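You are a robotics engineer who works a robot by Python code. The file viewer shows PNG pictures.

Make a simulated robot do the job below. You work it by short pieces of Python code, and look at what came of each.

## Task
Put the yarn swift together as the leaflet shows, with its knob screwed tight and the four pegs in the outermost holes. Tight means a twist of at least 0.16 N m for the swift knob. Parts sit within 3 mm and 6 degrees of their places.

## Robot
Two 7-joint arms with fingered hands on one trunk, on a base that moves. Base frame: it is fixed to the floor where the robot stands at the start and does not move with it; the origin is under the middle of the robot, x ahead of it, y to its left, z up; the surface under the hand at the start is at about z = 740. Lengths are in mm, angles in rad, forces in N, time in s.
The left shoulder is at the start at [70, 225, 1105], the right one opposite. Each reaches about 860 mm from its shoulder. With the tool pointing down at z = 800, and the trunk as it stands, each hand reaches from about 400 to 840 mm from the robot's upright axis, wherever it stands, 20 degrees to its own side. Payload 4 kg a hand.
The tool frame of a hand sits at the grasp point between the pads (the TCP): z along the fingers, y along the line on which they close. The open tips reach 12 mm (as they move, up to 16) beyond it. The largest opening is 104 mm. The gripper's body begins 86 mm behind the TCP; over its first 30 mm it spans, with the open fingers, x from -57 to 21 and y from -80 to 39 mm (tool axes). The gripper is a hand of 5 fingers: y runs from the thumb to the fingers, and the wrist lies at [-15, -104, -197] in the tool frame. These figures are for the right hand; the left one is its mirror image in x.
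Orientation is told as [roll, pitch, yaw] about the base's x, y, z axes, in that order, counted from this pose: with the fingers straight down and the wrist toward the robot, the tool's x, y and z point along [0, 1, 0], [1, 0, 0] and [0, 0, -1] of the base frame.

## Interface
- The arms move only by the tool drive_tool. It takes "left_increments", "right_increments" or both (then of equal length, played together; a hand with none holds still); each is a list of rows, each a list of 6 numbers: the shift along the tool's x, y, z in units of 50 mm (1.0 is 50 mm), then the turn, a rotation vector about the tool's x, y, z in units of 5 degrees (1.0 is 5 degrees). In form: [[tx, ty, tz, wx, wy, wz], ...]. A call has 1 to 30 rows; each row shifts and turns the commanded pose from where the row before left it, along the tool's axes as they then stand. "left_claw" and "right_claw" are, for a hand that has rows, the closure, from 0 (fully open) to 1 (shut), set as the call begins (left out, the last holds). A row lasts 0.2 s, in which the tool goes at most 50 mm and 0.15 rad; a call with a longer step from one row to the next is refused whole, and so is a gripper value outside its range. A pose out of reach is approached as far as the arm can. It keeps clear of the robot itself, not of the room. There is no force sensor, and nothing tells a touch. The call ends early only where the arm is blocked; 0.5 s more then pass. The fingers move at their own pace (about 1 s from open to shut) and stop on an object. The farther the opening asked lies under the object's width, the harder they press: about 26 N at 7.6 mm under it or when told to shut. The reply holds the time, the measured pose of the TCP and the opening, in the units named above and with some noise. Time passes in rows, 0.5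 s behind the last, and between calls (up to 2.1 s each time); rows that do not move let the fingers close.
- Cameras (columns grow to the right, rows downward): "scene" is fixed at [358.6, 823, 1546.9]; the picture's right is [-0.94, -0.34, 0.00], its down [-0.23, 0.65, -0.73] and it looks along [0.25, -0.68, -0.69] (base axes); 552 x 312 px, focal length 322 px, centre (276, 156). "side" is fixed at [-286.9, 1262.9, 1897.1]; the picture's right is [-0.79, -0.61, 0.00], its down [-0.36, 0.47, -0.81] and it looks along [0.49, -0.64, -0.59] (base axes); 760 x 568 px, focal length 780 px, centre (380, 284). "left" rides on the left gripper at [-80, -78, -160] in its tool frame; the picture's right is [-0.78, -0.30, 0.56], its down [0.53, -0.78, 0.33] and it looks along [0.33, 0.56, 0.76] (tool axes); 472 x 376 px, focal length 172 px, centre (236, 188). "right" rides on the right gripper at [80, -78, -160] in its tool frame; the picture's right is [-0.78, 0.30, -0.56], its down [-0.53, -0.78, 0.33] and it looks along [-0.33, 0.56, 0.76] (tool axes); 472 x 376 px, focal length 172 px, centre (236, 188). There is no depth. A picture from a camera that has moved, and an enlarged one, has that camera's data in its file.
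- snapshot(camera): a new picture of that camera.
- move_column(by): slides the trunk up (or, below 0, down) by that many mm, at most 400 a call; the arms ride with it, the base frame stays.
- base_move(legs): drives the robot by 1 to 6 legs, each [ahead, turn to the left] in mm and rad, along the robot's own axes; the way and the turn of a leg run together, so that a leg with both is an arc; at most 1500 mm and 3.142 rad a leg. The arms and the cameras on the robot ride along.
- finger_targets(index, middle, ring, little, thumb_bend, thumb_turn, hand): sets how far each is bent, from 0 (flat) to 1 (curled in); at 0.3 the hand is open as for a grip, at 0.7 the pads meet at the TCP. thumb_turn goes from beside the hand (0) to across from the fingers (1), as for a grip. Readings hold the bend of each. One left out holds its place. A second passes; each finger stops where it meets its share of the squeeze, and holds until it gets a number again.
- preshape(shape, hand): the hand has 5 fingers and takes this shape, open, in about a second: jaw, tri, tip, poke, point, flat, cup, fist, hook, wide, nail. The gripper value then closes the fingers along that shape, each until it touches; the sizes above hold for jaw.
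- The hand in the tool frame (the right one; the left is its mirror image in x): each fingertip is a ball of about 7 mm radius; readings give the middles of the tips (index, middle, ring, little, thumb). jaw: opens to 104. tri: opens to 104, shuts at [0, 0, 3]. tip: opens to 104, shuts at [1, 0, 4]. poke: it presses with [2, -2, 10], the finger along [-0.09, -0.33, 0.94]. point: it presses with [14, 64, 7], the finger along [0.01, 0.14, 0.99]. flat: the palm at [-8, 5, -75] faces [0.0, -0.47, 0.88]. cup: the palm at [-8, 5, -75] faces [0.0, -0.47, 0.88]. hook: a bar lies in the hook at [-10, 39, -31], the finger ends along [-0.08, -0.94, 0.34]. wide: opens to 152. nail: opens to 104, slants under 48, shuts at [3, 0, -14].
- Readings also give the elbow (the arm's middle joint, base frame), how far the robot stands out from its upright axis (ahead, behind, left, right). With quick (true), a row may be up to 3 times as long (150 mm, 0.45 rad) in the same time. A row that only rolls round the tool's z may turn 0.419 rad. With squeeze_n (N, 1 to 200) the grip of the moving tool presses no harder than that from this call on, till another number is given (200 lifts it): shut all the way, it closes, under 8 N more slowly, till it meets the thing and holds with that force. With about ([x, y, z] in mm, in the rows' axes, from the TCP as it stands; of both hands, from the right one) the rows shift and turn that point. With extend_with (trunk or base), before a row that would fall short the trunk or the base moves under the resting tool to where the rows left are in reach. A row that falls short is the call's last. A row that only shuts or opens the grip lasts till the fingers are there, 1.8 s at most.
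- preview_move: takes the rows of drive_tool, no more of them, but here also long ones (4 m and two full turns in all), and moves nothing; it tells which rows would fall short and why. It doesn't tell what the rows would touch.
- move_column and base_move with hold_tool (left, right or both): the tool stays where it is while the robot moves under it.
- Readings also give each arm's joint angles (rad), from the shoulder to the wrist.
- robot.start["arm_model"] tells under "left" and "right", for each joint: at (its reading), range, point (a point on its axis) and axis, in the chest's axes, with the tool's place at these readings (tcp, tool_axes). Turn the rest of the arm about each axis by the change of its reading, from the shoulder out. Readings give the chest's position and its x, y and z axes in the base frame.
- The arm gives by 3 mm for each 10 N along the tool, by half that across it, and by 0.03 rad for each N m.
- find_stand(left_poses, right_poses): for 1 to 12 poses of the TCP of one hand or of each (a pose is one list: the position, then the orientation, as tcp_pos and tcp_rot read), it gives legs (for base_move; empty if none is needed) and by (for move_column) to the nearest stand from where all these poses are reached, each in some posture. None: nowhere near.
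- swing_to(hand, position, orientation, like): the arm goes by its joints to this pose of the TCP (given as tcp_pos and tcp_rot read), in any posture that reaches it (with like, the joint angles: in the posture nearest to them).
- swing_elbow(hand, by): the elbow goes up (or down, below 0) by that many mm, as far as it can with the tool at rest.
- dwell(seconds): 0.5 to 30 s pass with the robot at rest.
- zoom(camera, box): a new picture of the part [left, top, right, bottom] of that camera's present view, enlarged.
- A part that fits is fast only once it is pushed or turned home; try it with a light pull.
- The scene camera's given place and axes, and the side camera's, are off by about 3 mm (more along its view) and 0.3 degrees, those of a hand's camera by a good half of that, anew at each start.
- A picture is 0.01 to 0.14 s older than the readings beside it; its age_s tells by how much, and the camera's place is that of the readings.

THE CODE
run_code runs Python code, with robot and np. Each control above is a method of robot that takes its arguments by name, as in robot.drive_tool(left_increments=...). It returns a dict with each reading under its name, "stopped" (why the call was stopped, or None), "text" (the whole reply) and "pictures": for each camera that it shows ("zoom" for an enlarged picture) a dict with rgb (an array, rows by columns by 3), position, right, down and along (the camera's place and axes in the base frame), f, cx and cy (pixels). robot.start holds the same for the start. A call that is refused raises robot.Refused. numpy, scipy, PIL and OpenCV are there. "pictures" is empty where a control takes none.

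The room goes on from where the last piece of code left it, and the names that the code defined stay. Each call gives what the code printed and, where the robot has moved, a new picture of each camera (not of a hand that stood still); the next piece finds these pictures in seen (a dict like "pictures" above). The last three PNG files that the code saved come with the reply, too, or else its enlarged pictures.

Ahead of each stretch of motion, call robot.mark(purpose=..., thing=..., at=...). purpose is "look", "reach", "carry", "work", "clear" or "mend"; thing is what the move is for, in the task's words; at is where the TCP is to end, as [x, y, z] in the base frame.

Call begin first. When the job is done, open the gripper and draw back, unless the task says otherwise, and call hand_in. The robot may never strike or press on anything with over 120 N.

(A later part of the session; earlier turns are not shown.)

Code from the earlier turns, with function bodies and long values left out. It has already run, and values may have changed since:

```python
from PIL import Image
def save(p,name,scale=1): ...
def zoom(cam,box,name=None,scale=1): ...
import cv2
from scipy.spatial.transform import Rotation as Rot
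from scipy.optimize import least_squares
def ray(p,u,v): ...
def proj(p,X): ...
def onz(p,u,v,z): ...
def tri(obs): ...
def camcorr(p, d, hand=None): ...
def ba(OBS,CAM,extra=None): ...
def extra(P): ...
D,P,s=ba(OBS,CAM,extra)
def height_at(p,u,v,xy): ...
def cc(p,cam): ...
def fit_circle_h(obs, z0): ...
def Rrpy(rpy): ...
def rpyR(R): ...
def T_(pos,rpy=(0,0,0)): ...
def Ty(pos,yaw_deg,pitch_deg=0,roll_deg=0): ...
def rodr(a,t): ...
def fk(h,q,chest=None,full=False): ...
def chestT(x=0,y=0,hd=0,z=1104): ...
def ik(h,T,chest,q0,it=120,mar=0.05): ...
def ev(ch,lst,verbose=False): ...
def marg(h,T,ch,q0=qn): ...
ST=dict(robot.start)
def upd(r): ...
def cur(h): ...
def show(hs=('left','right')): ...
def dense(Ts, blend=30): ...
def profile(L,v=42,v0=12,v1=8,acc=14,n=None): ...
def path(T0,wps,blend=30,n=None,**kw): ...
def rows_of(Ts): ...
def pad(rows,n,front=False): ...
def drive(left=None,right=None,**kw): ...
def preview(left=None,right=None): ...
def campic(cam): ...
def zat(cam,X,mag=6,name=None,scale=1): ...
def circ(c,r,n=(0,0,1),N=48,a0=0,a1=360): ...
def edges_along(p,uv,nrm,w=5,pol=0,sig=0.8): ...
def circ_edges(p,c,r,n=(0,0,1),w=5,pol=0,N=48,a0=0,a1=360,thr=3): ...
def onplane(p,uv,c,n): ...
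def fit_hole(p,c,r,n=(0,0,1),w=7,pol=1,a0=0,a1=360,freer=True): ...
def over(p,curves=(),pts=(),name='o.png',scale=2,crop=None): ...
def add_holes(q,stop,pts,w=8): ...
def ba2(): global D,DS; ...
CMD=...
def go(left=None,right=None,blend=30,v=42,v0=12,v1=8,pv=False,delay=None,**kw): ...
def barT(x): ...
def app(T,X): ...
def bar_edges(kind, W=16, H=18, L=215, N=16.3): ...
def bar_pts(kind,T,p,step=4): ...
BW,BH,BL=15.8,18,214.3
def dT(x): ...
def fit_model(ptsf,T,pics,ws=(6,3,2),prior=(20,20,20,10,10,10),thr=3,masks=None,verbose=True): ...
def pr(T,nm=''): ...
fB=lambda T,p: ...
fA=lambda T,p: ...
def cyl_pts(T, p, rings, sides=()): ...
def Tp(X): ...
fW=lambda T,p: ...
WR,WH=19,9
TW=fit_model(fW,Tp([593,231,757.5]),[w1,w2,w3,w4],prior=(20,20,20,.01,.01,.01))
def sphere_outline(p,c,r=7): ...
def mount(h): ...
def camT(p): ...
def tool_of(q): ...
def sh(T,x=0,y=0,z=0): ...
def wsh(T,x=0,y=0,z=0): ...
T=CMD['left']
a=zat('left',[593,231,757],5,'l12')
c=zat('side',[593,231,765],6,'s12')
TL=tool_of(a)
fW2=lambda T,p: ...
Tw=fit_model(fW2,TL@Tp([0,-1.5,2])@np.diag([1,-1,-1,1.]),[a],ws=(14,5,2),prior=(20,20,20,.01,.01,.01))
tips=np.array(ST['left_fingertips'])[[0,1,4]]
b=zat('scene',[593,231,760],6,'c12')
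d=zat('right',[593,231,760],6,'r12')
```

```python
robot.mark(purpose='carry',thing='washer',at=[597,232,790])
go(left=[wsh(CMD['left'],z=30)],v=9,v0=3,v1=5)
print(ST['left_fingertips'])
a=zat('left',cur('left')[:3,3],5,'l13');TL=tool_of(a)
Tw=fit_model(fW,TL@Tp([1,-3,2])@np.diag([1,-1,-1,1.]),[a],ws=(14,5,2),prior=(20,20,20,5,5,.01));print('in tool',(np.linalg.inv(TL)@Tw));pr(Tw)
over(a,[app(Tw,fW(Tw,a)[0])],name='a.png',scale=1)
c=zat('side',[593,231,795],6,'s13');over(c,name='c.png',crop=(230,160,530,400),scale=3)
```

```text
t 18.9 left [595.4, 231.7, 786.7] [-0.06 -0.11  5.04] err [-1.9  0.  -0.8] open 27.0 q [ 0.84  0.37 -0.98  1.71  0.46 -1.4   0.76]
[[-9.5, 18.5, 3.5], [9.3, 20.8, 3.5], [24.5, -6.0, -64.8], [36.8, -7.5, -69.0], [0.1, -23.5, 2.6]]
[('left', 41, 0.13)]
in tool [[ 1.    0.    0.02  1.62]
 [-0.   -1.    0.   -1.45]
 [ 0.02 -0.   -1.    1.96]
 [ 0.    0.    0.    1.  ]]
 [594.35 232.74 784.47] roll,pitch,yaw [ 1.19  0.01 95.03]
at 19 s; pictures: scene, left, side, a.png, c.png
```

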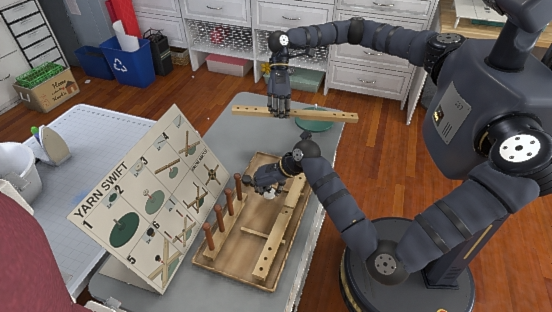

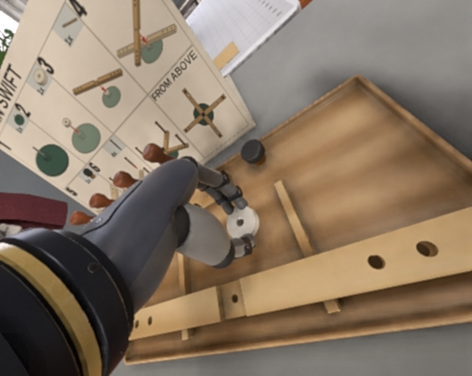

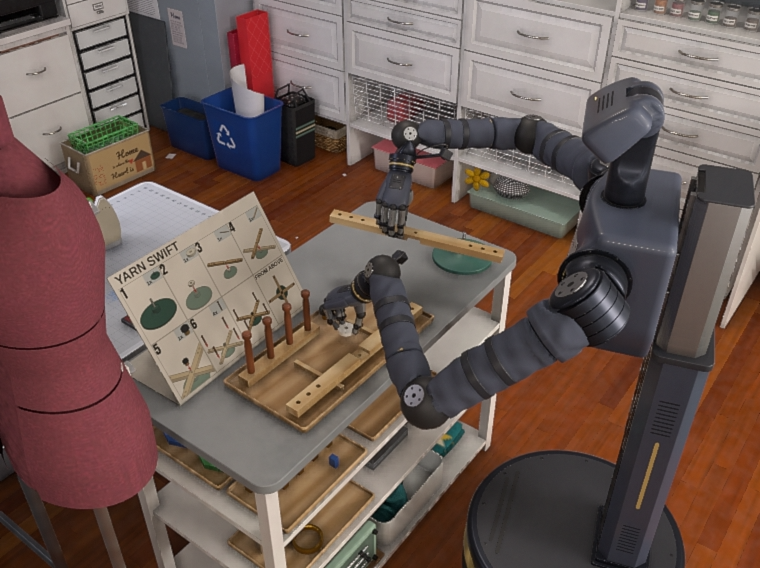

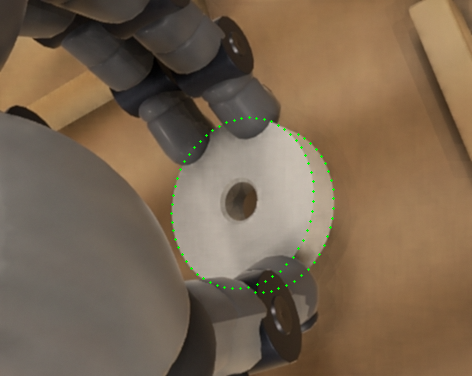

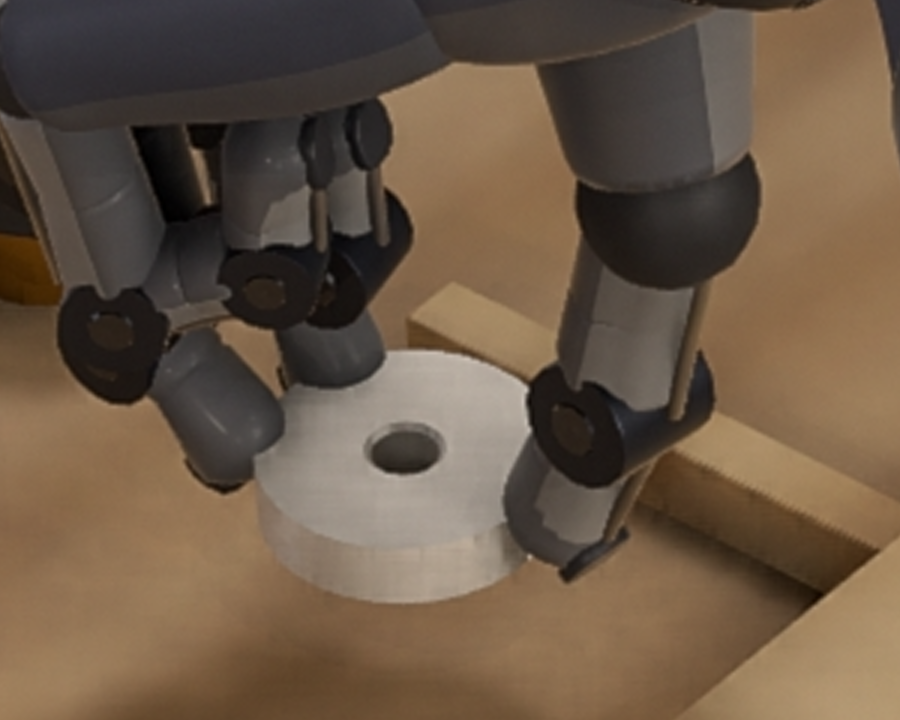

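```python
robot.mark(purpose='carry',thing='washer',at=[569,-218,860])
def chest_now():
    T=np.eye(4);T[:3,:3]=np.array(ST['chest axes']).T;T[:3,3]=ST['chest position'];return T
print(chest_now())
r=upd(robot.move_column(by=130));show()
r=upd(robot.base_move(legs=[[0,-0.835]]));print(r['text'])
```

```text
[[   0.95   -0.31    0.     59.7 ]
 [   0.31    0.95   -0.      9.2 ]
 [  -0.      0.      1.   1104.8 ]
 [   0.      0.      0.      1.  ]]
t 21.1 stopped None
left [596.8, 230.7, 915.4] [-0.06 -0.06  5.04] open 27.4 q [0.843, 0.372, -0.984, 1.707, 0.459, -1.401, 0.766]
right [640.2, -31.6, 1023.6] [  0.     0.   111.96] open 21.0 q [1.408, 0.902, -1.365, 1.48, 2.039, -1.335, -1.122]
t: 24.2
left_tcp_pos: [580.1, -245.2, 917.2]
left_tcp_rot: [-0.001, 0.001, -0.767]
left_opening: 27.4
left_shape: tri
left_bend: [0.61, 0.59, 1.0, 1.0, 0.58, 1.0]
left_fingertips: [[-9.5, 18.5, 3.5], [9.3, 20.8, 3.5], [25.2, -4.3, -66.3], [38.1, -4.9, -71.5], [0.1, -23.5, 2.6]]
left_joint angles: [0.845, 0.374, -0.983, 1.705, 0.466, -1.4, 0.757]
left_elbow: [494.5, 131.9, 1035.5]
right_tcp_pos: [414.3, -453.0, 1024.8]
right_tcp_rot: [0.0, 0.001, 1.107]
right_opening: 21.0
right_shape: jaw
right_bend: [0.61, 0.61, 0.62, 0.66, 0.59, 1.0]
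right_fingertips: [[7.7, 19.8, 3.5], [-11.4, 19.2, 3.3], [-26.3, 18.3, -0.4], [-43.2, 15.8, -11.4], [0.4, -21.9, 3.3]]
right_joint angles: [1.408, 0.902, -1.361, 1.48, 2.037, -1.337, -1.121]
right_elbow: [69.8, -541.6, 1202.1]
trunk travel left (down, up): [-729.0, 211.0]
robot x, y, heading: [61.0, 5.7, -0.53]
stands out: [640.0, 270.0, 404.0, 544.0]
chest position: [59.5, 8.6, 1234.9]
chest axes: [[0.8631, -0.505, -0.0004], [0.505, 0.8631, 0.0001], [0.0003, -0.0003, 1.0]]
at 24 s; pictures: scene, right, left, side
```

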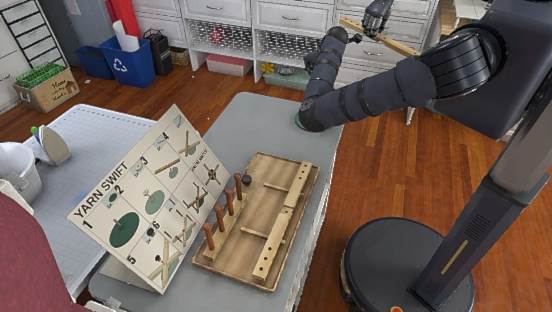

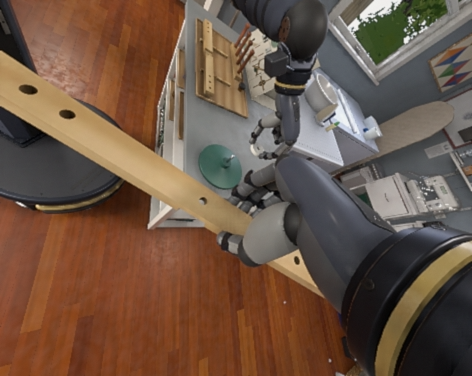

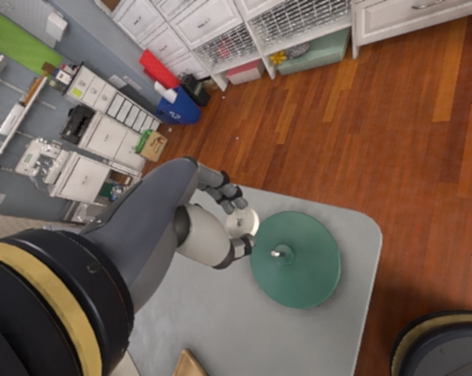

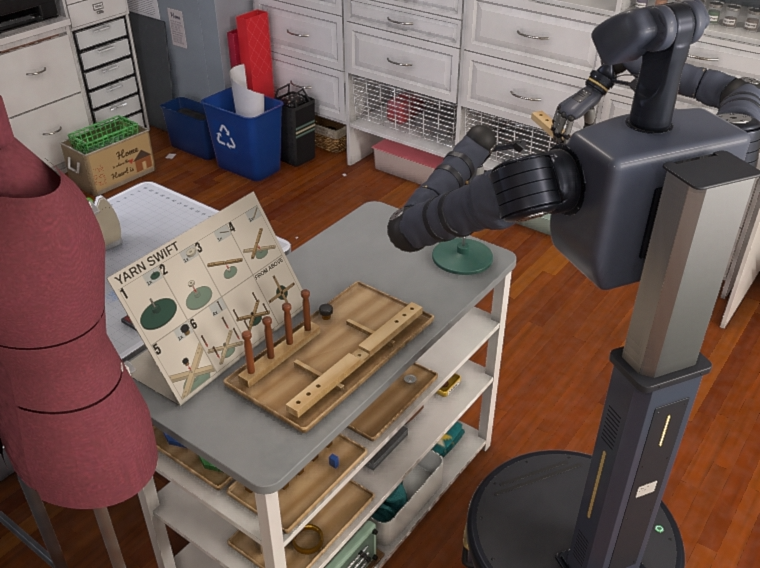

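```python
CMD['left']=cur('left');CMD['right']=cur('right')
PB=np.array([568.75,-218.75,782.1])
a=zat('left',PB+[0,0,20],6,'l14');b=zat('right',PB+[0,0,20],6,'r14')
fBase=lambda T,p:cyl_pts(T,p,[(15.3,0,'all'),(2.7,39.7,'all')],[(3.9,3,3.9,37),(15.6,-14,15.6,-2)])
over(a,[app(Tp(PB),fBase(Tp(PB),a)[0])],name='a.png');over(b,[app(Tp(PB),fBase(Tp(PB),b)[0])],name='b.png')
```

```text
at 24 s; pictures: a.png, b.png
```

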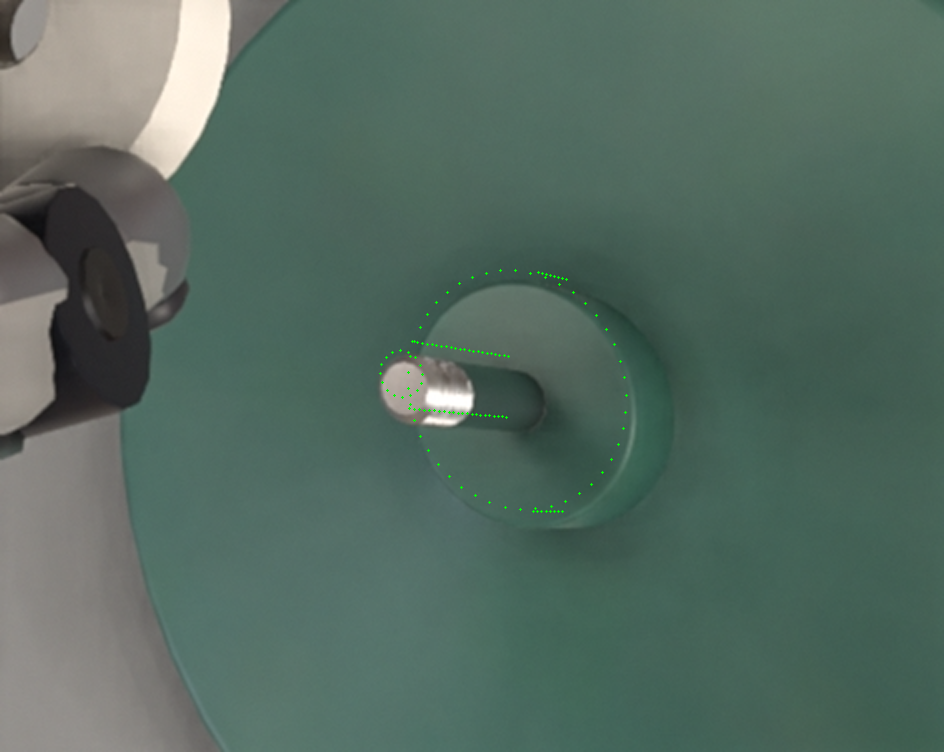

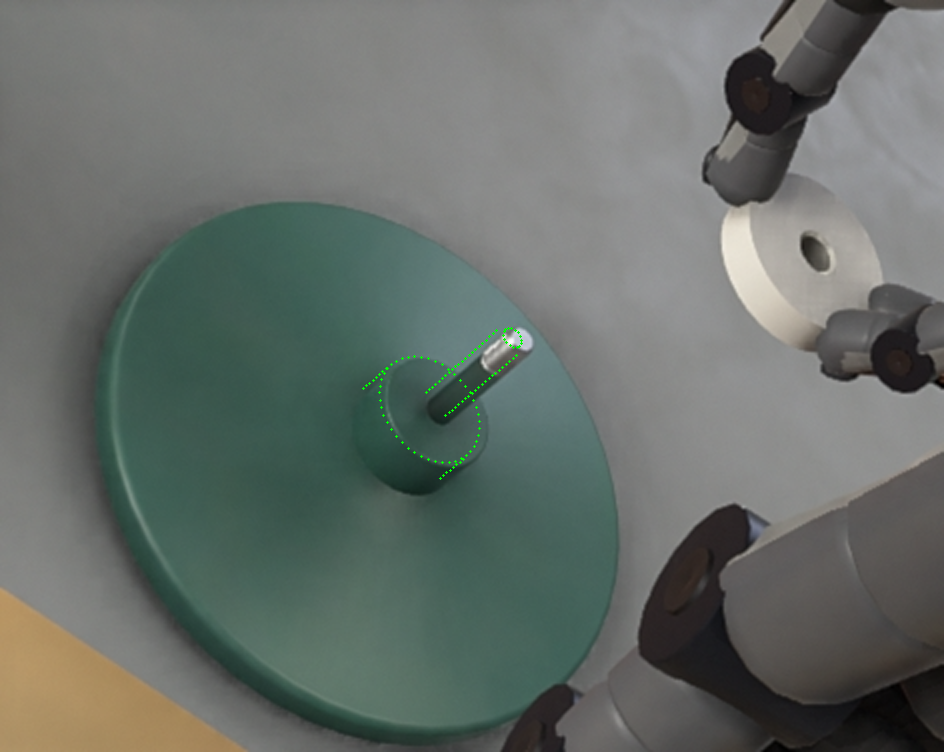

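```python
CSIG={'left':[1.5,1.5,1.5,.2,.2,.2],'right':[1.5,1.5,1.5,.2,.2,.2],'scene':[.2,.2,.2,.01,.01,.01],'side':[.2,.2,.2,.01,.01,.01]}
def cadj(p,x):
    q=dict(p);R=Rot.from_rotvec(np.radians(x[3:])).as_matrix()
    q['position']=p['position']+x[:3]
    for k in('right','down','along'):q[k]=R@p[k]
    return q
def joint(objs,pics,ws=(10,5,3,2),thr=3,mask=None):
    # objs: list of (ptsf,T,prior)
    cs=sorted({p['cam'] for p in pics});no=len(objs);x=np.zeros(6*(no+len(cs)))
    pri=np.concatenate([o[2] for o in objs]+[CSIG[c] for c in cs]).astype(float)
    def un(x): return [o[1]@dT(x[6*i:6*i+6]) for i,o in enumerate(objs)],[cadj(p,x[6*(no+cs.index(p['cam'])):][:6]) for p in pics]
    for w in ws:
        Ts,ps=un(x);M=[]
        for j,p in enumerate(ps):
            for i,o in enumerate(objs):
                X,Tg=o[0](Ts[i],p)
                if len(X)==0: continue
                Xw=app(Ts[i],X);ok=(Xw-p['position'])@p['along']>30
                if ok.sum()<3: continue
                X,Tg,Xw=X[ok],Tg[ok],Xw[ok];uv=proj(p,Xw);H,W=p['rgb'].shape[:2]
                ok=(uv[:,0]>w+2)&(uv[:,0]<W-w-2)&(uv[:,1]>w+2)&(uv[:,1]<H-w-2)
                if mask: ok&=mask(i,j,p,uv,Xw)
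                if ok.sum()<3: continue
                X,Tg,uv=X[ok],Tg[ok],uv[ok]
                tg=proj(p,app(Ts[i],X+0.01*Tg))-uv;nr=np.stack([tg[:,1],-tg[:,0]],1);nr/=np.linalg.norm(nr,axis=1)[:,None]
                e,st=edges_along(p,uv,nr,w);ok=st>thr
                if ok.sum()>2:M.append((i,j,X[ok],nr[ok],e[ok]))
        fs=max(0.4,w/5)
        def f(x):
            Ts,ps=un(x);r=np.concatenate([((proj(ps[j],app(Ts[i],X))-e)*nr).sum(1) for i,j,X,nr,e in M])
            r=np.sign(r)*fs*np.sqrt(np.log1p((r/fs)**2))/0.8
            return np.r_[r,x/pri]
        s=least_squares(f,x,x_scale=pri.clip(0.01,2));x=s.x
    Ts,ps=un(x)
    print([(i,ps[j]['cam'],len(X),round(float(np.median(np.abs(((proj(ps[j],app(Ts[i],X))-e)*nr).sum(1)))),2)) for i,j,X,nr,e in M])
    print('cam adj',{c:x[6*(no+k):][:6].round(2).tolist() for k,c in enumerate(cs)})
    return Ts,ps
def sheet(ps,objs,Ts,name='a.png',scale=2,half=None,at=None):
    ims=[]
    for p in ps:
        crop=None
        if half:
            u,v=proj(p,at);H,W=p['rgb'].shape[:2];u=int(min(max(u,half),W-half));v=int(min(max(v,half),H-half));crop=(u-half,v-half,u+half,v+half)
        cv=[]
        for o,T in zip(objs,Ts):
            X=o[0](T,p)[0]
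            if len(X):
                X=app(T,X);X=X[(X-p['position'])@p['along']>30]
            if len(X):cv.append(X)
        ims.append(over(p,cv,name=None,scale=scale,crop=crop))
    H=max(i.shape[0] for i in ims)
    Image.fromarray(np.hstack([np.pad(i,((0,H-i.shape[0]),(0,4),(0,0))) for i in ims])).save(name)
FLIP=np.diag([1,-1,-1,1.])
a=zat('left',PB+[5,-10,60],4,'l15');b=zat('right',PB+[0,0,50],5,'r15')
GW=np.linalg.inv(TL)@Tw
fW3=lambda T,p:cyl_pts(T,p,[(WR,0,'all'),(WR,-WH,'near'),(5.0,0,'near')])
objs=[(fW3,tool_of(a)@GW,[1.5,1.5,1.5,3,3,.01]),(fBase,Tp(PB),[.5,.5,.5,.01,.01,.01])]
Ts,ps=joint(objs,[a,b],ws=(9,6,3,2));pr(Ts[0],'W');pr(Ts[1],'base')
sheet(ps,objs,Ts)
```

```text
[(0, 'left', 62, 0.23), (1, 'left', 92, 0.23), (0, 'right', 70, 0.19), (1, 'right', 100, 0.21)]
cam adj {'left': [0.49, -0.5, 0.84, -0.19, -0.07, -0.0], 'right': [-0.4, 0.92, -1.66, 0.0, 0.1, 0.09]}
W [ 580.08 -245.    914.84] roll,pitch,yaw [ 1.16  1.04 46.  ]
base [ 568.64 -218.68  782.03] roll,pitch,yaw [ 0.  0. -0.]
at 24 s; pictures: a.png
```

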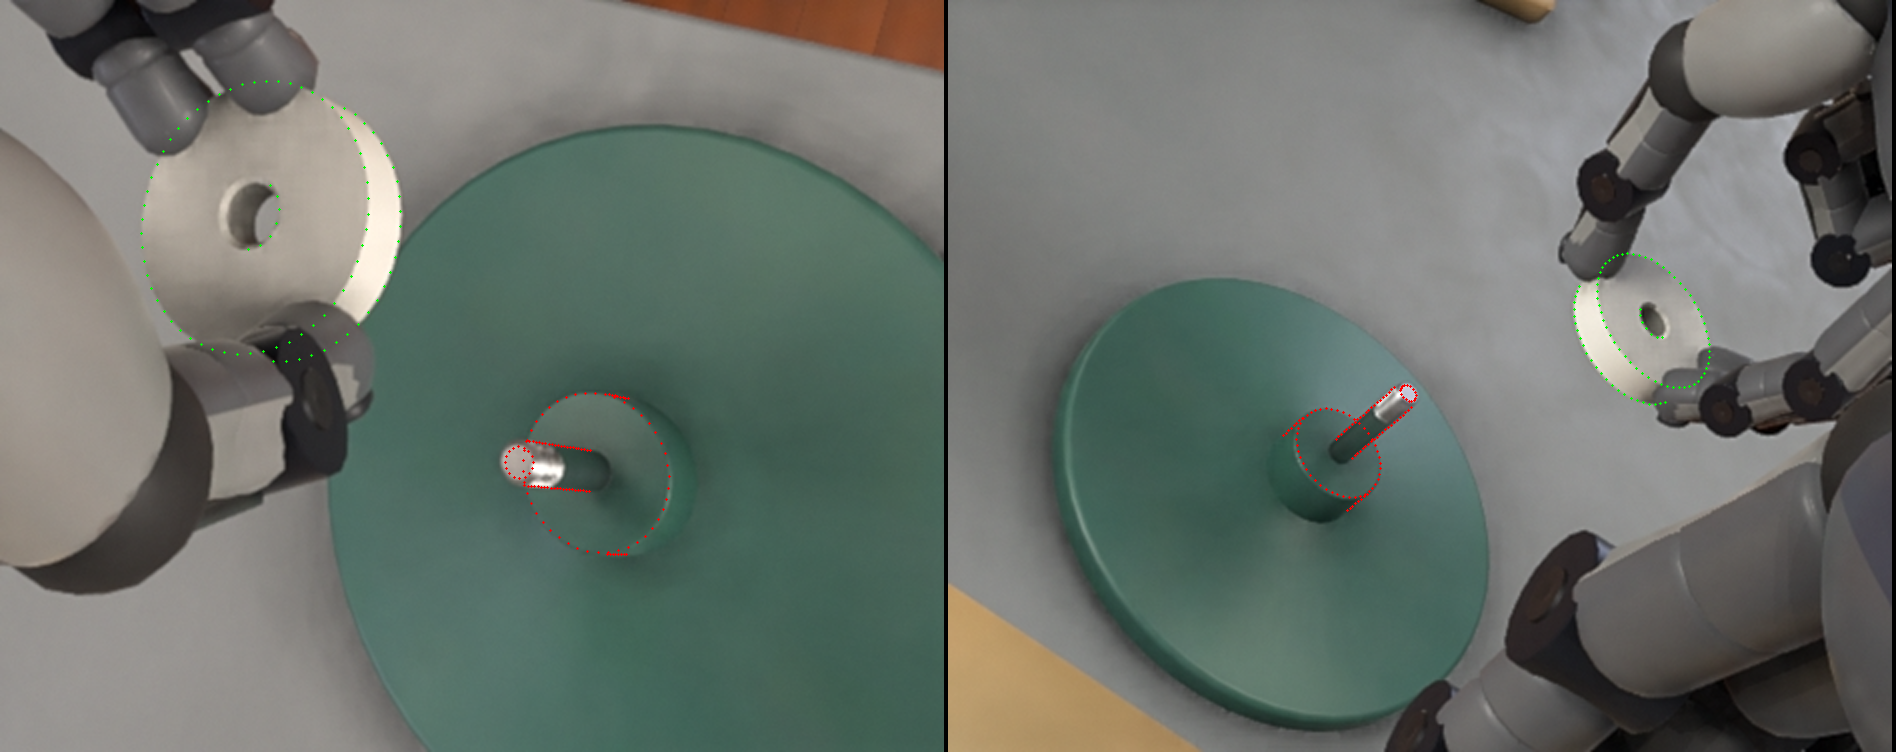

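```python
def level_to(Tobj,pos,dyaw=0):
    z=Tobj[:3,2];ax=np.cross(z,[0,0,1]);Rl=Rot.from_rotvec(ax/max(np.linalg.norm(ax),1e-9)*np.arcsin(np.linalg.norm(ax))).as_matrix()
    T=np.eye(4);T[:3,:3]=Rot.from_euler('z',dyaw,degrees=True).as_matrix()@Rl@Tobj[:3,:3];T[:3,3]=pos;return T
TWc,TBase=Ts
des=level_to(TWc,[*TBase[:2,3],843])
tgt=des@np.linalg.inv(TWc)@CMD['left']
go(left=[wsh(tgt,z=25),tgt],v=22,v1=5,blend=20)
a=zat('left',PB+[0,0,40],5,'l16');b=zat('right',PB+[0,0,35],6,'r16')
def occl(disc,R):
    # mask: hide object 1's points behind a disc (centre, radius)
    def m(i,j,p,uv,Xw):
        if i==0: return np.ones(len(uv),bool)
        ok=np.ones(len(uv),bool)
        for c in disc:
            d=Xw-p['position'];t=(c[2]-p['position'][2])/d[:,2];Q=p['position']+d*t[:,None]
            ok&=~((np.linalg.norm(Q[:,:2]-c[:2],axis=1)<R)&(t<1))
        return ok
    return m
objs=[(fW3,des,[1.5,1.5,1.5,3,3,.01]),(fBase,Tp(PB),[.5,.5,.5,.01,.01,.01])]
Ts,ps=joint(objs,[a,b],ws=(9,6,3,2),mask=occl([des[:3,3],des[:3,3]-[0,0,9]],20));pr(Ts[0],'W');pr(Ts[1],'base')
sheet(ps,objs,Ts,half=130,at=PB+[0,0,35],scale=3)
```

```text
t 25.6 left [569.8, -219.3, 843.7] [  1.09  -0.74 -43.89] err [ 1.2 -0.4 -1.7] open 27.7 q [ 0.7   0.43 -1.03  1.71  0.34 -1.26  0.79]
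[(0, 'left', 60, 0.21), (1, 'left', 51, 0.23), (0, 'right', 72, 0.21), (1, 'right', 82, 0.14)]
cam adj {'left': [-1.0, -0.2, 0.43, -0.01, 0.06, -0.01], 'right': [-0.07, 0.67, -0.96, 0.04, 0.16, 0.06]}
W [ 568.75 -218.98  842.4 ] roll,pitch,yaw [ 0.25  0.61 46.01]
base [ 568.86 -218.77  782.23] roll,pitch,yaw [-0. -0.  0.]
at 26 s; pictures: scene, left, side, a.png
```

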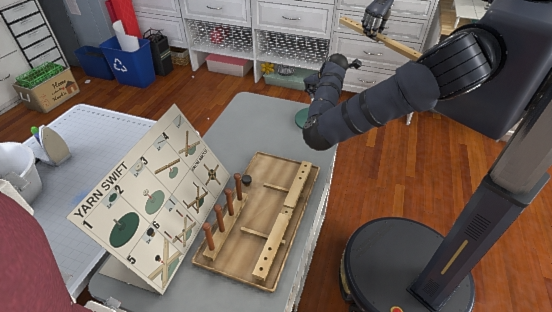

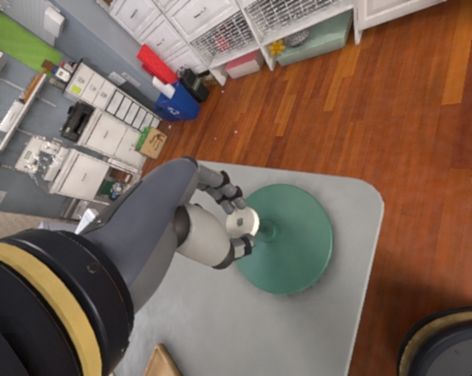

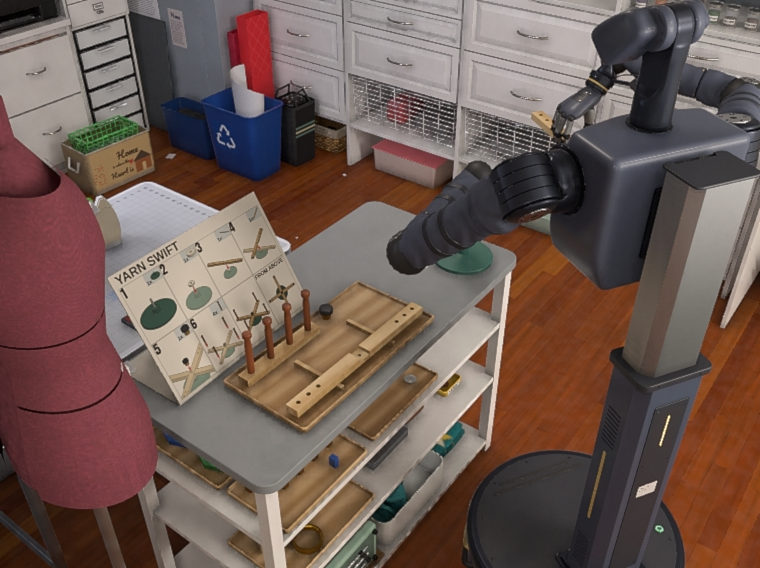

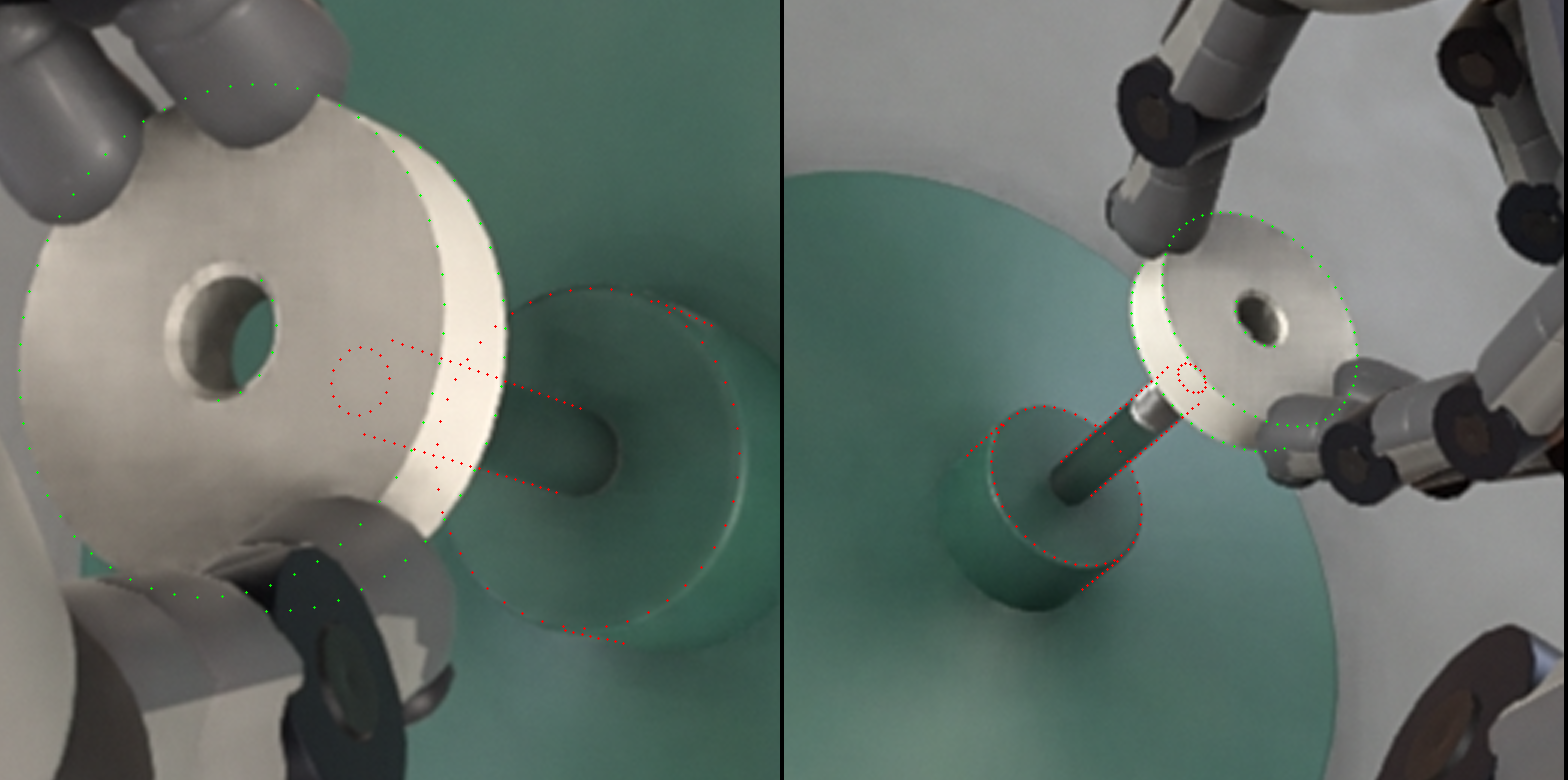

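```python
d=Ts[1][:3,3]-Ts[0][:3,3];T=wsh(CMD['left'],d[0],d[1],0)
robot.mark(purpose='carry',thing='washer',at=[569,-219,793])
go(left=[wsh(T,z=-6),wsh(T,z=-51.2)],v=7,v0=5,v1=3,blend=3)
print(ST['left_fingertips'])
a=zat('left',PB+[0,0,15],5,'l17');b=zat('right',PB+[0,0,15],6,'r17')
fBase2=lambda T,p:cyl_pts(T,p,[(2.7,39.7,'all')],[(3.9,14,3.9,37),(15.8,-16,15.8,-9)])
objs=[(fW3,wsh(des,z=-51.8),[1.5,1.5,1.5,3,3,.01]),(fBase2,Tp(PB),[.5,.5,.5,.01,.01,.01])]
Ts,ps=joint(objs,[a,b],ws=(9,6,3,2));pr(Ts[0],'W');pr(Ts[1],'base')
sheet(ps,objs,Ts,half=130,at=PB+[0,0,15],scale=3)
```

```text
t 27.7 left [569.1, -218.3, 792.2] [  1.09  -0.74 -43.89] err [ 0.4  0.4 -2. ] open 27.7 q [ 0.65  0.41 -1.07  1.61  0.28 -1.13  0.81]
[[-9.5, 18.5, 3.5], [9.3, 20.8, 3.5], [25.2, -4.3, -66.3], [38.1, -4.9, -71.5], [0.1, -23.5, 2.6]]
[(0, 'left', 59, 0.19), (1, 'left', 37, 0.47), (0, 'right', 67, 0.19), (1, 'right', 48, 0.19)]
cam adj {'left': [-1.88, -1.16, 0.6, 0.08, 0.06, -0.04], 'right': [-0.36, 0.67, -0.91, -0.02, 0.11, 0.08]}
W [ 569.   -218.25  791.17] roll,pitch,yaw [ 0.61  0.65 46.01]
base [ 568.96 -218.74  782.14] roll,pitch,yaw [ 0. -0.  0.]
at 28 s; pictures: scene, left, side, a.png
```

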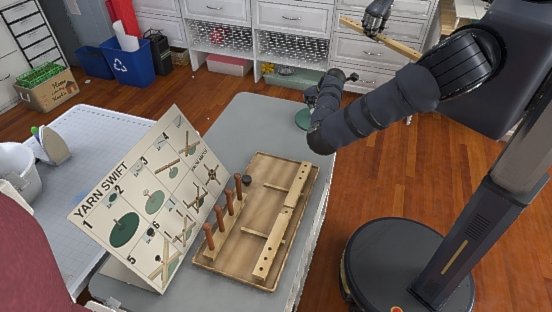

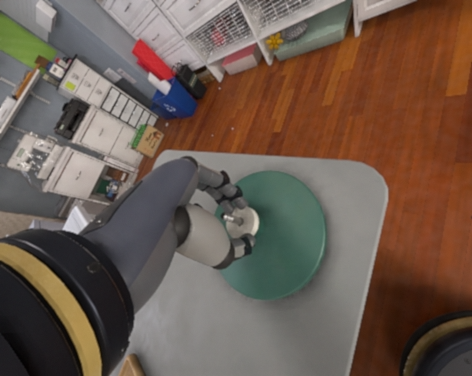

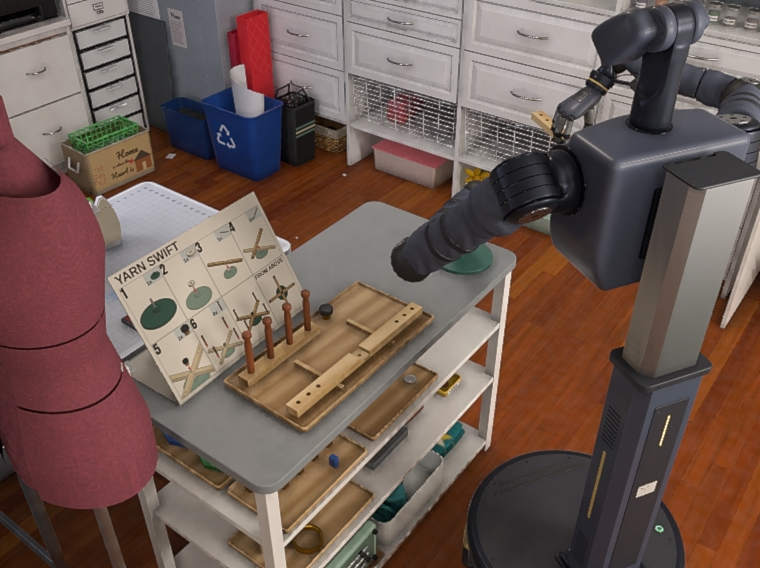

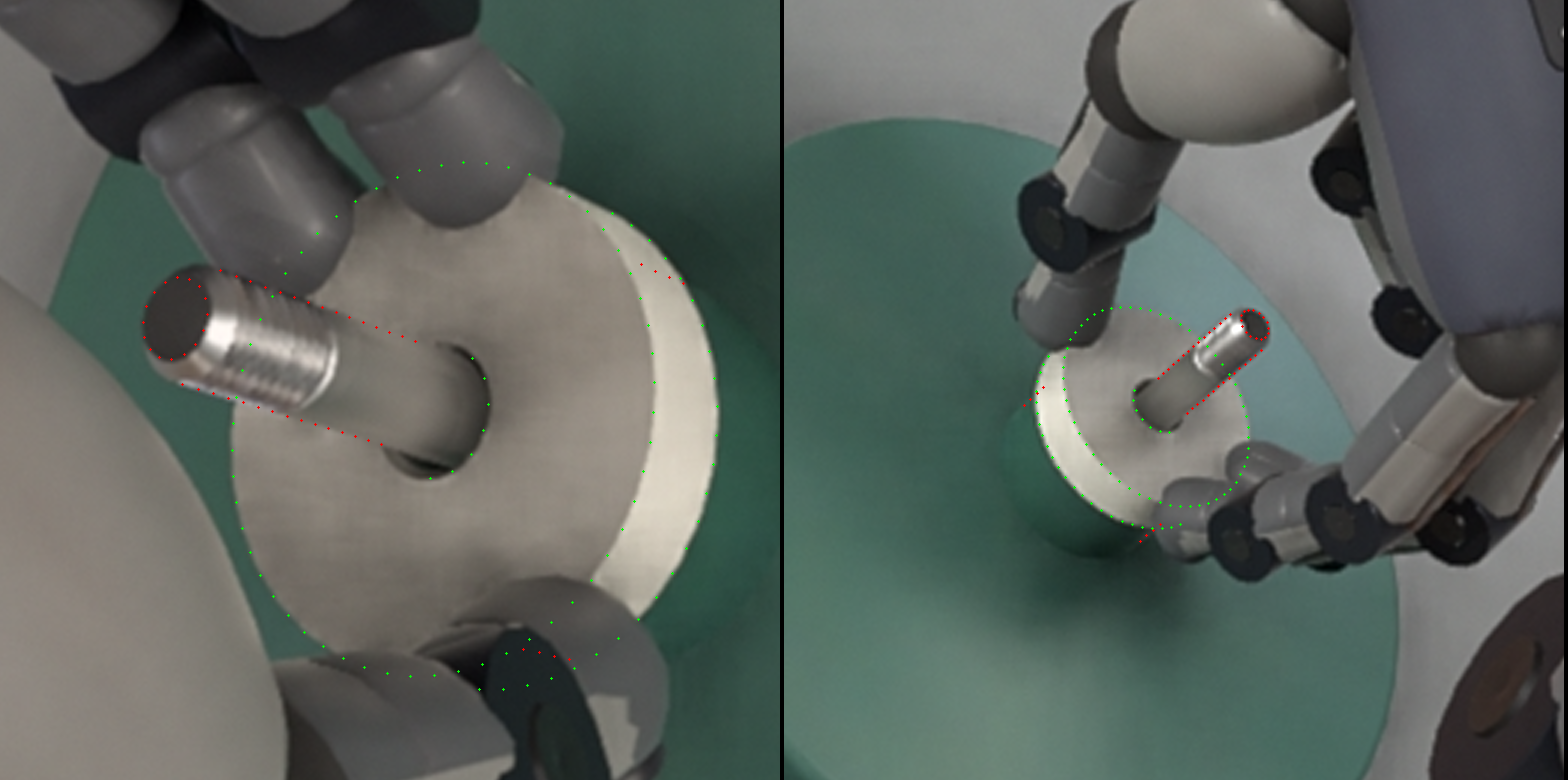

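```python
PB=np.array([568.8,-218.75,782.1])
W_=[wsh(CMD['left'],z=75),Ty([560,-60,880],-32),Ty([527,295,865],-2),Ty([525.5,302.3,812],-0.5)]
go(left=W_,blend=[35,80,45],pv=True,delay={'left':2})
robot.mark(purpose='clear',thing='washer',at=[569,-219,860])
r=drive(left=[[0]*6],left_claw=0.47)
robot.mark(purpose='reach',thing='lower arm of the swift',at=[524,302,773])
go(left=W_,blend=[35,80,45],v=46)
print(ST['left_fingertips'],ST['chest position'])
```

```text
21 rows: every row is in reach
left fingertips at the last pose, as now bent (base frame): [[544.0, 293.0, 808.0], [548.0, 311.0, 808.0], [523.0, 327.0, 878.0], [522.0, 339.0, 883.0], [503.0, 302.0, 809.0]]
t 33.6 left [524.7, 302.4, 812.5] [ 0.17  0.11 -0.69] err [-0.8  0.1  0.5] open 54.1 q [ 0.03  1.8  -1.28  2.2  -0.35 -0.76  2.4 ]
[[-8.9, 34.6, 4.4], [8.8, 34.8, 3.8], [24.5, -7.1, -55.7], [35.8, -7.7, -62.4], [0.2, -35.4, 3.0]] [59.9, 10.4, 1234.8]
at 34 s; pictures: scene, left, side
```

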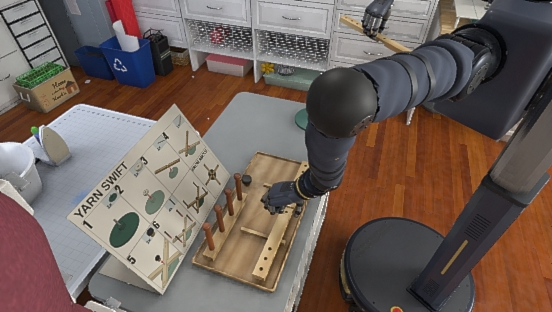

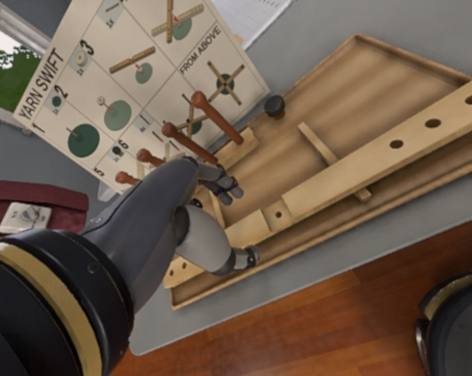

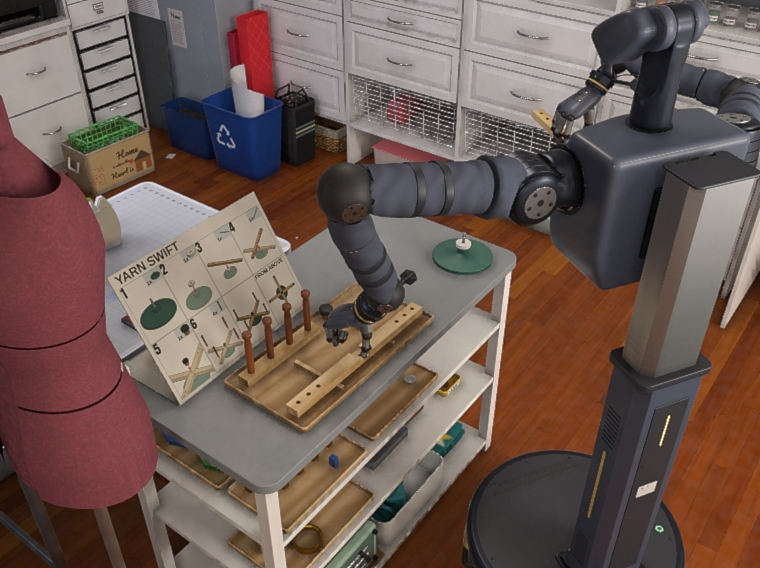

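```python
TA=barT([523.92,270.33,778.05,0,0,-0.56])
a=zat('left',app(TA,[0,0,0])[0],4,'l18');b=zat('left',app(TA,[0,-165,0])[0],3,'l19');c=zat('left',app(TA,[0,165,0])[0],5,'l20')
def handmask(p,uv):
    # rough outline of the own hand in the hand camera's full picture
    r=p['raw'];u=236+(uv[:,0]-r['cx'])*172/r['f'];v=188+(uv[:,1]-r['cy'])*172/r['f']
    if p['cam']=='right':u=472-u
    poly=np.array([(0,228),(75,222),(150,165),(190,152),(228,165),(252,205),(228,218),(232,240),(262,235),(262,268),(215,280),(175,255),(138,320),(125,376),(0,376)],np.float32)
    return np.array([cv2.pointPolygonTest(poly,(float(x),float(y)),False)<0 for x,y in zip(u,v)])
def hm(i,j,p,uv,Xw): return handmask(p,uv) if p['cam'] in('left','right') else np.ones(len(uv),bool)
CSIG['left']=[3,3,3,.3,.3,.3]
Ts,ps=joint([(fA,TA,[.05,.05,.05,.01,.01,.01])],[a,b,c],ws=(14,8,4,2),mask=hm)
def tool_true(q):
    # tool pose from an adjusted camera, undoing the mount's calibration
    E=np.eye(4);E[:3,:3]=Rot.from_rotvec(D[q['cam']][3:]).as_matrix();E[:3,3]=D[q['cam']][:3]
    return camT(q)@np.linalg.inv(mount(q['cam'])@E)
TL=tool_true(ps[0]);print(TL[:3,3],np.degrees(rpyR(TL[:3,:3])),'cmd',CMD['left'][:3,3])
sheet(ps,[(fA,)],Ts,scale=1)
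```

```text
[(0, 'left', 100, 0.32), (0, 'left', 117, 0.35), (0, 'left', 68, 0.22)]
cam adj {'left': [-1.22, -1.6, 1.29, -0.03, -0.2, -0.01]}
[523.98 301.34 813.79] [ 0.33 -0.03 -0.65] cmd [525.5 302.3 812. ]
at 34 s; pictures: a.png
```

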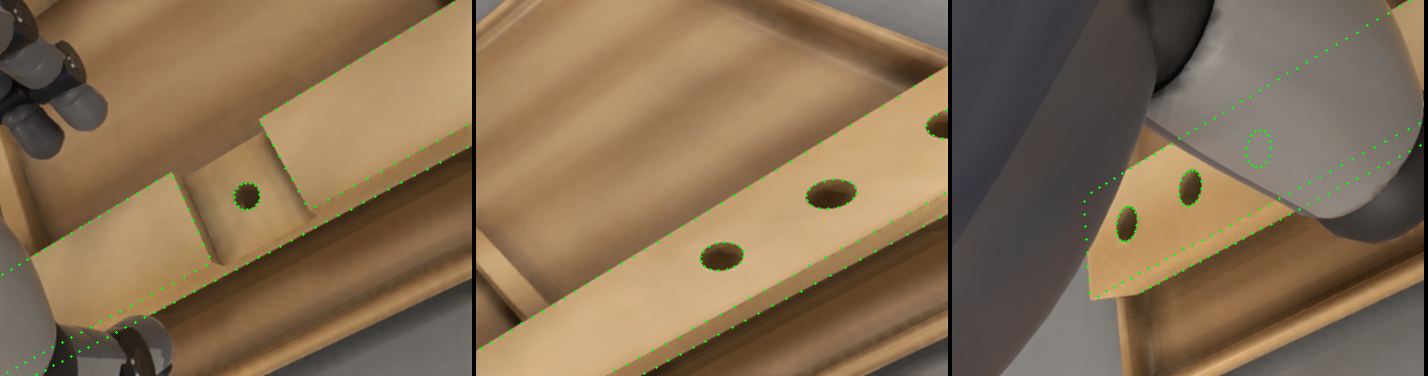

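```python
go(left=[wsh(CMD['left'],0.8,1.2,-41.3)],v=18,v1=4)
r=drive(left=[[0]*6],left_claw=1.0,squeeze_n=200)
print(ST['left_fingertips'],ST['left_opening'])
a=zat('left',app(TA,[0,10,0])[0],3.5,'l21');b=zat('left',app(TA,[0,-165,0])[0],3,'l22');c=zat('side',app(TA,[0,90,0])[0],6,'s22');d=zat('side',app(TA,[0,-130,0])[0],6,'s23')
Ts,ps=joint([(fA,TA,[3,3,1,1,1,2])],[a,b,c,d],ws=(10,6,4,2),mask=hm);pr(Ts[0],'A')
GA=np.linalg.inv(tool_true(ps[0]))@Ts[0];print(GA)
sheet([ps[0],ps[2]],[(fA,)],Ts,scale=1)
W_=[wsh(CMD['left'],z=95),Ty([545,60,875],-8),Ty([582,-190,875],-25),Ty([582.3,-189.7,862],-25)]
go(left=W_,blend=[45,80,10],pv=True)
```

```text
t 34.9 left [527.3, 302.5, 772.5] [ 0.17  0.11 -0.69] err [ 1.  -1.   1.8] open 54.1 q [ 0.02  1.67 -1.29  2.08 -0.38 -0.77  2.38]
[[-7.8, 17.7, 3.8], [7.9, 18.1, 3.5], [26.0, -7.4, -59.9], [35.9, -8.4, -66.3], [0.5, -21.8, 2.5]] 24.8
[(0, 'left', 76, 0.28), (0, 'left', 78, 0.32), (0, 'side', 265, 0.25), (0, 'side', 178, 0.24)]
cam adj {'left': [-1.17, 1.12, 3.67, 0.05, 0.13, 0.05], 'side': [0.02, -0.01, -0.06, 0.0, 0.0, 0.0]}
A [521.51 271.22 779.07] roll,pitch,yaw [-0.13  0.1   0.13]
[[  0.01   1.     0.01 -31.04]
 [  1.    -0.01  -0.01  -3.45]
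 [ -0.01   0.01  -1.    -6.35]
 [  0.     0.     0.     1.  ]]
18 rows: every row is in reach
left fingertips at the last pose, as now bent (base frame): [[596.0, -205.0, 858.0], [603.0, -191.0, 858.0], [588.0, -165.0, 922.0], [591.0, -154.0, 928.0], [564.0, -181.0, 860.0]]
at 37 s; pictures: scene, left, side, a.png
```

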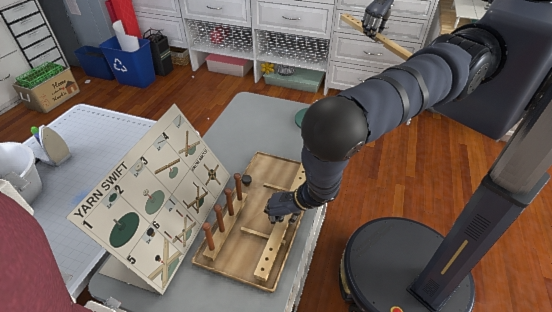

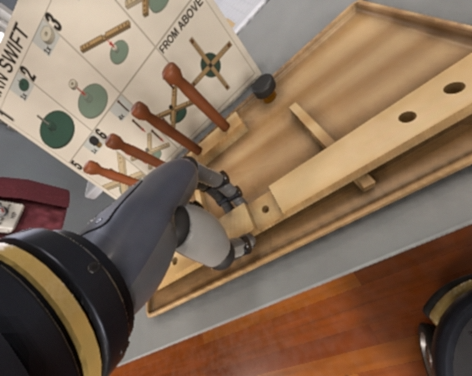

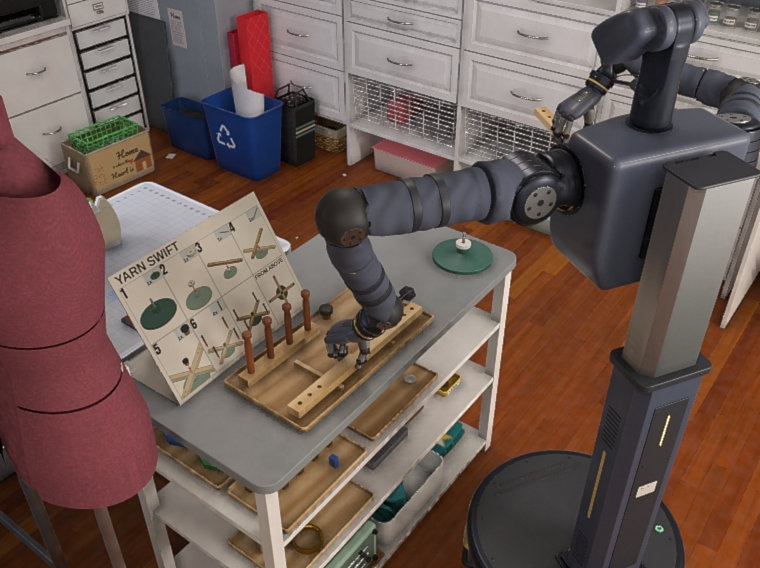

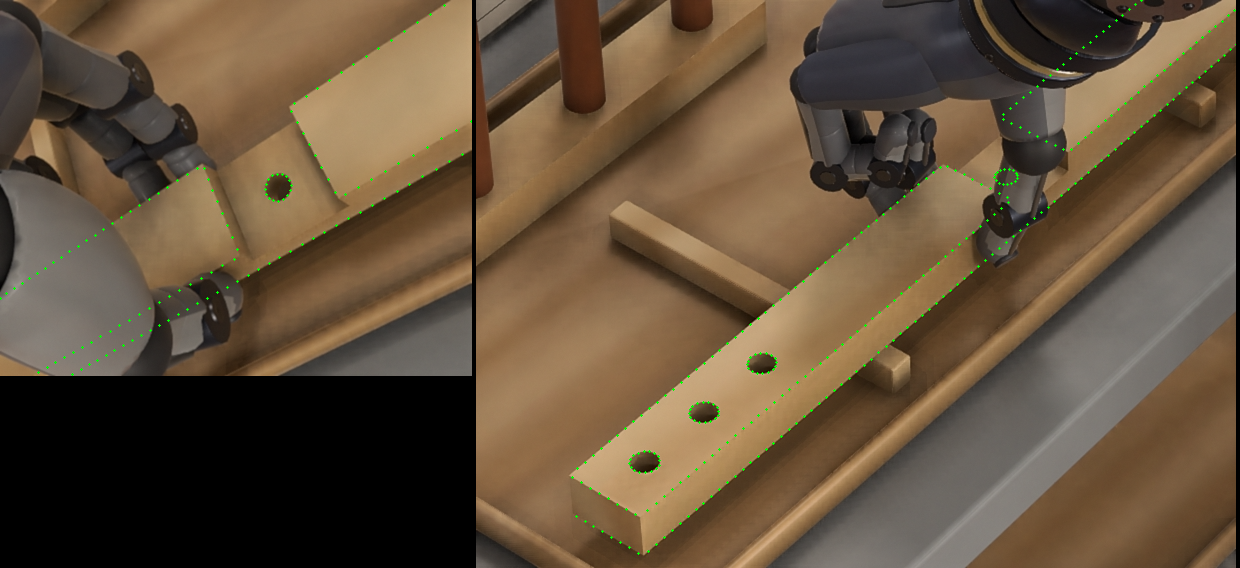

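```python
desA=barT([*PB[:2],857,0,0,-25]);tgt=desA@np.linalg.inv(GA)
robot.mark(purpose='carry',thing='lower arm of the swift',at=[float(x) for x in (tgt[:3,3]-[0,0,48]).round()])
go(left=[wsh(CMD['left'],z=100),Ty([545,60,880],-8),wsh(tgt,z=28),tgt],blend=[45,80,25],v=40,v0=8,v1=6)
print(ST['left_fingertips'])
a=zat('left',PB+[0,0,50],4,'l24');a2=zat('left',app(desA,[0,-165,0])[0],3,'l25');b=zat('right',PB+[0,0,45],6,'r24');b2=zat('right',app(desA,[0,-150,0])[0],3,'r25');b3=zat('right',app(desA,[0,165,0])[0],6,'r26')
def behind_bar(T,p,Xw,m=1.5):
    Ti=np.linalg.inv(T);o=app(Ti,p['position'])[0];X=app(Ti,Xw);hid=np.zeros(len(X),bool)
    for z in np.linspace(0,-BH,5):
        t=(z-o[2])/(X[:,2]-o[2]);Q=o+(X-o)*t[:,None];hid|=(np.abs(Q[:,0])<BW+m)&(np.abs(Q[:,1])<BL+m)&(t<0.999)
    return hid
fBase3=lambda T,p:cyl_pts(T,p,[(2.7,39.7,'all'),(19,9,'all'),(19,0,'near'),(5,9,'near')],[(3.9,14,3.9,37)])
Tg_=tool_of(a)@GA
objs=[(fA,Tg_,[3,3,3,3,3,3]),(fBase3,Tp(PB),[.5,.5,.5,.01,.01,.01])]
sheet([a,b,a2],objs,[o[1] for o in objs],scale=1)
```

```text
t 41.3 left [587.8, -193.9, 851.9] [  0.34   0.06 -25.61] err [ 2.4 -1.6  1.1] open 22.9 q [ 0.69  0.43 -1.01  1.74  0.24 -1.45  1.06]
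[[-7.8, 17.7, 3.8], [7.9, 18.1, 3.5], [26.1, -4.3, -66.2], [37.4, -4.9, -70.7], [1.0, -22.7, 2.6]]
at 41 s; pictures: scene, left, side, a.png
```

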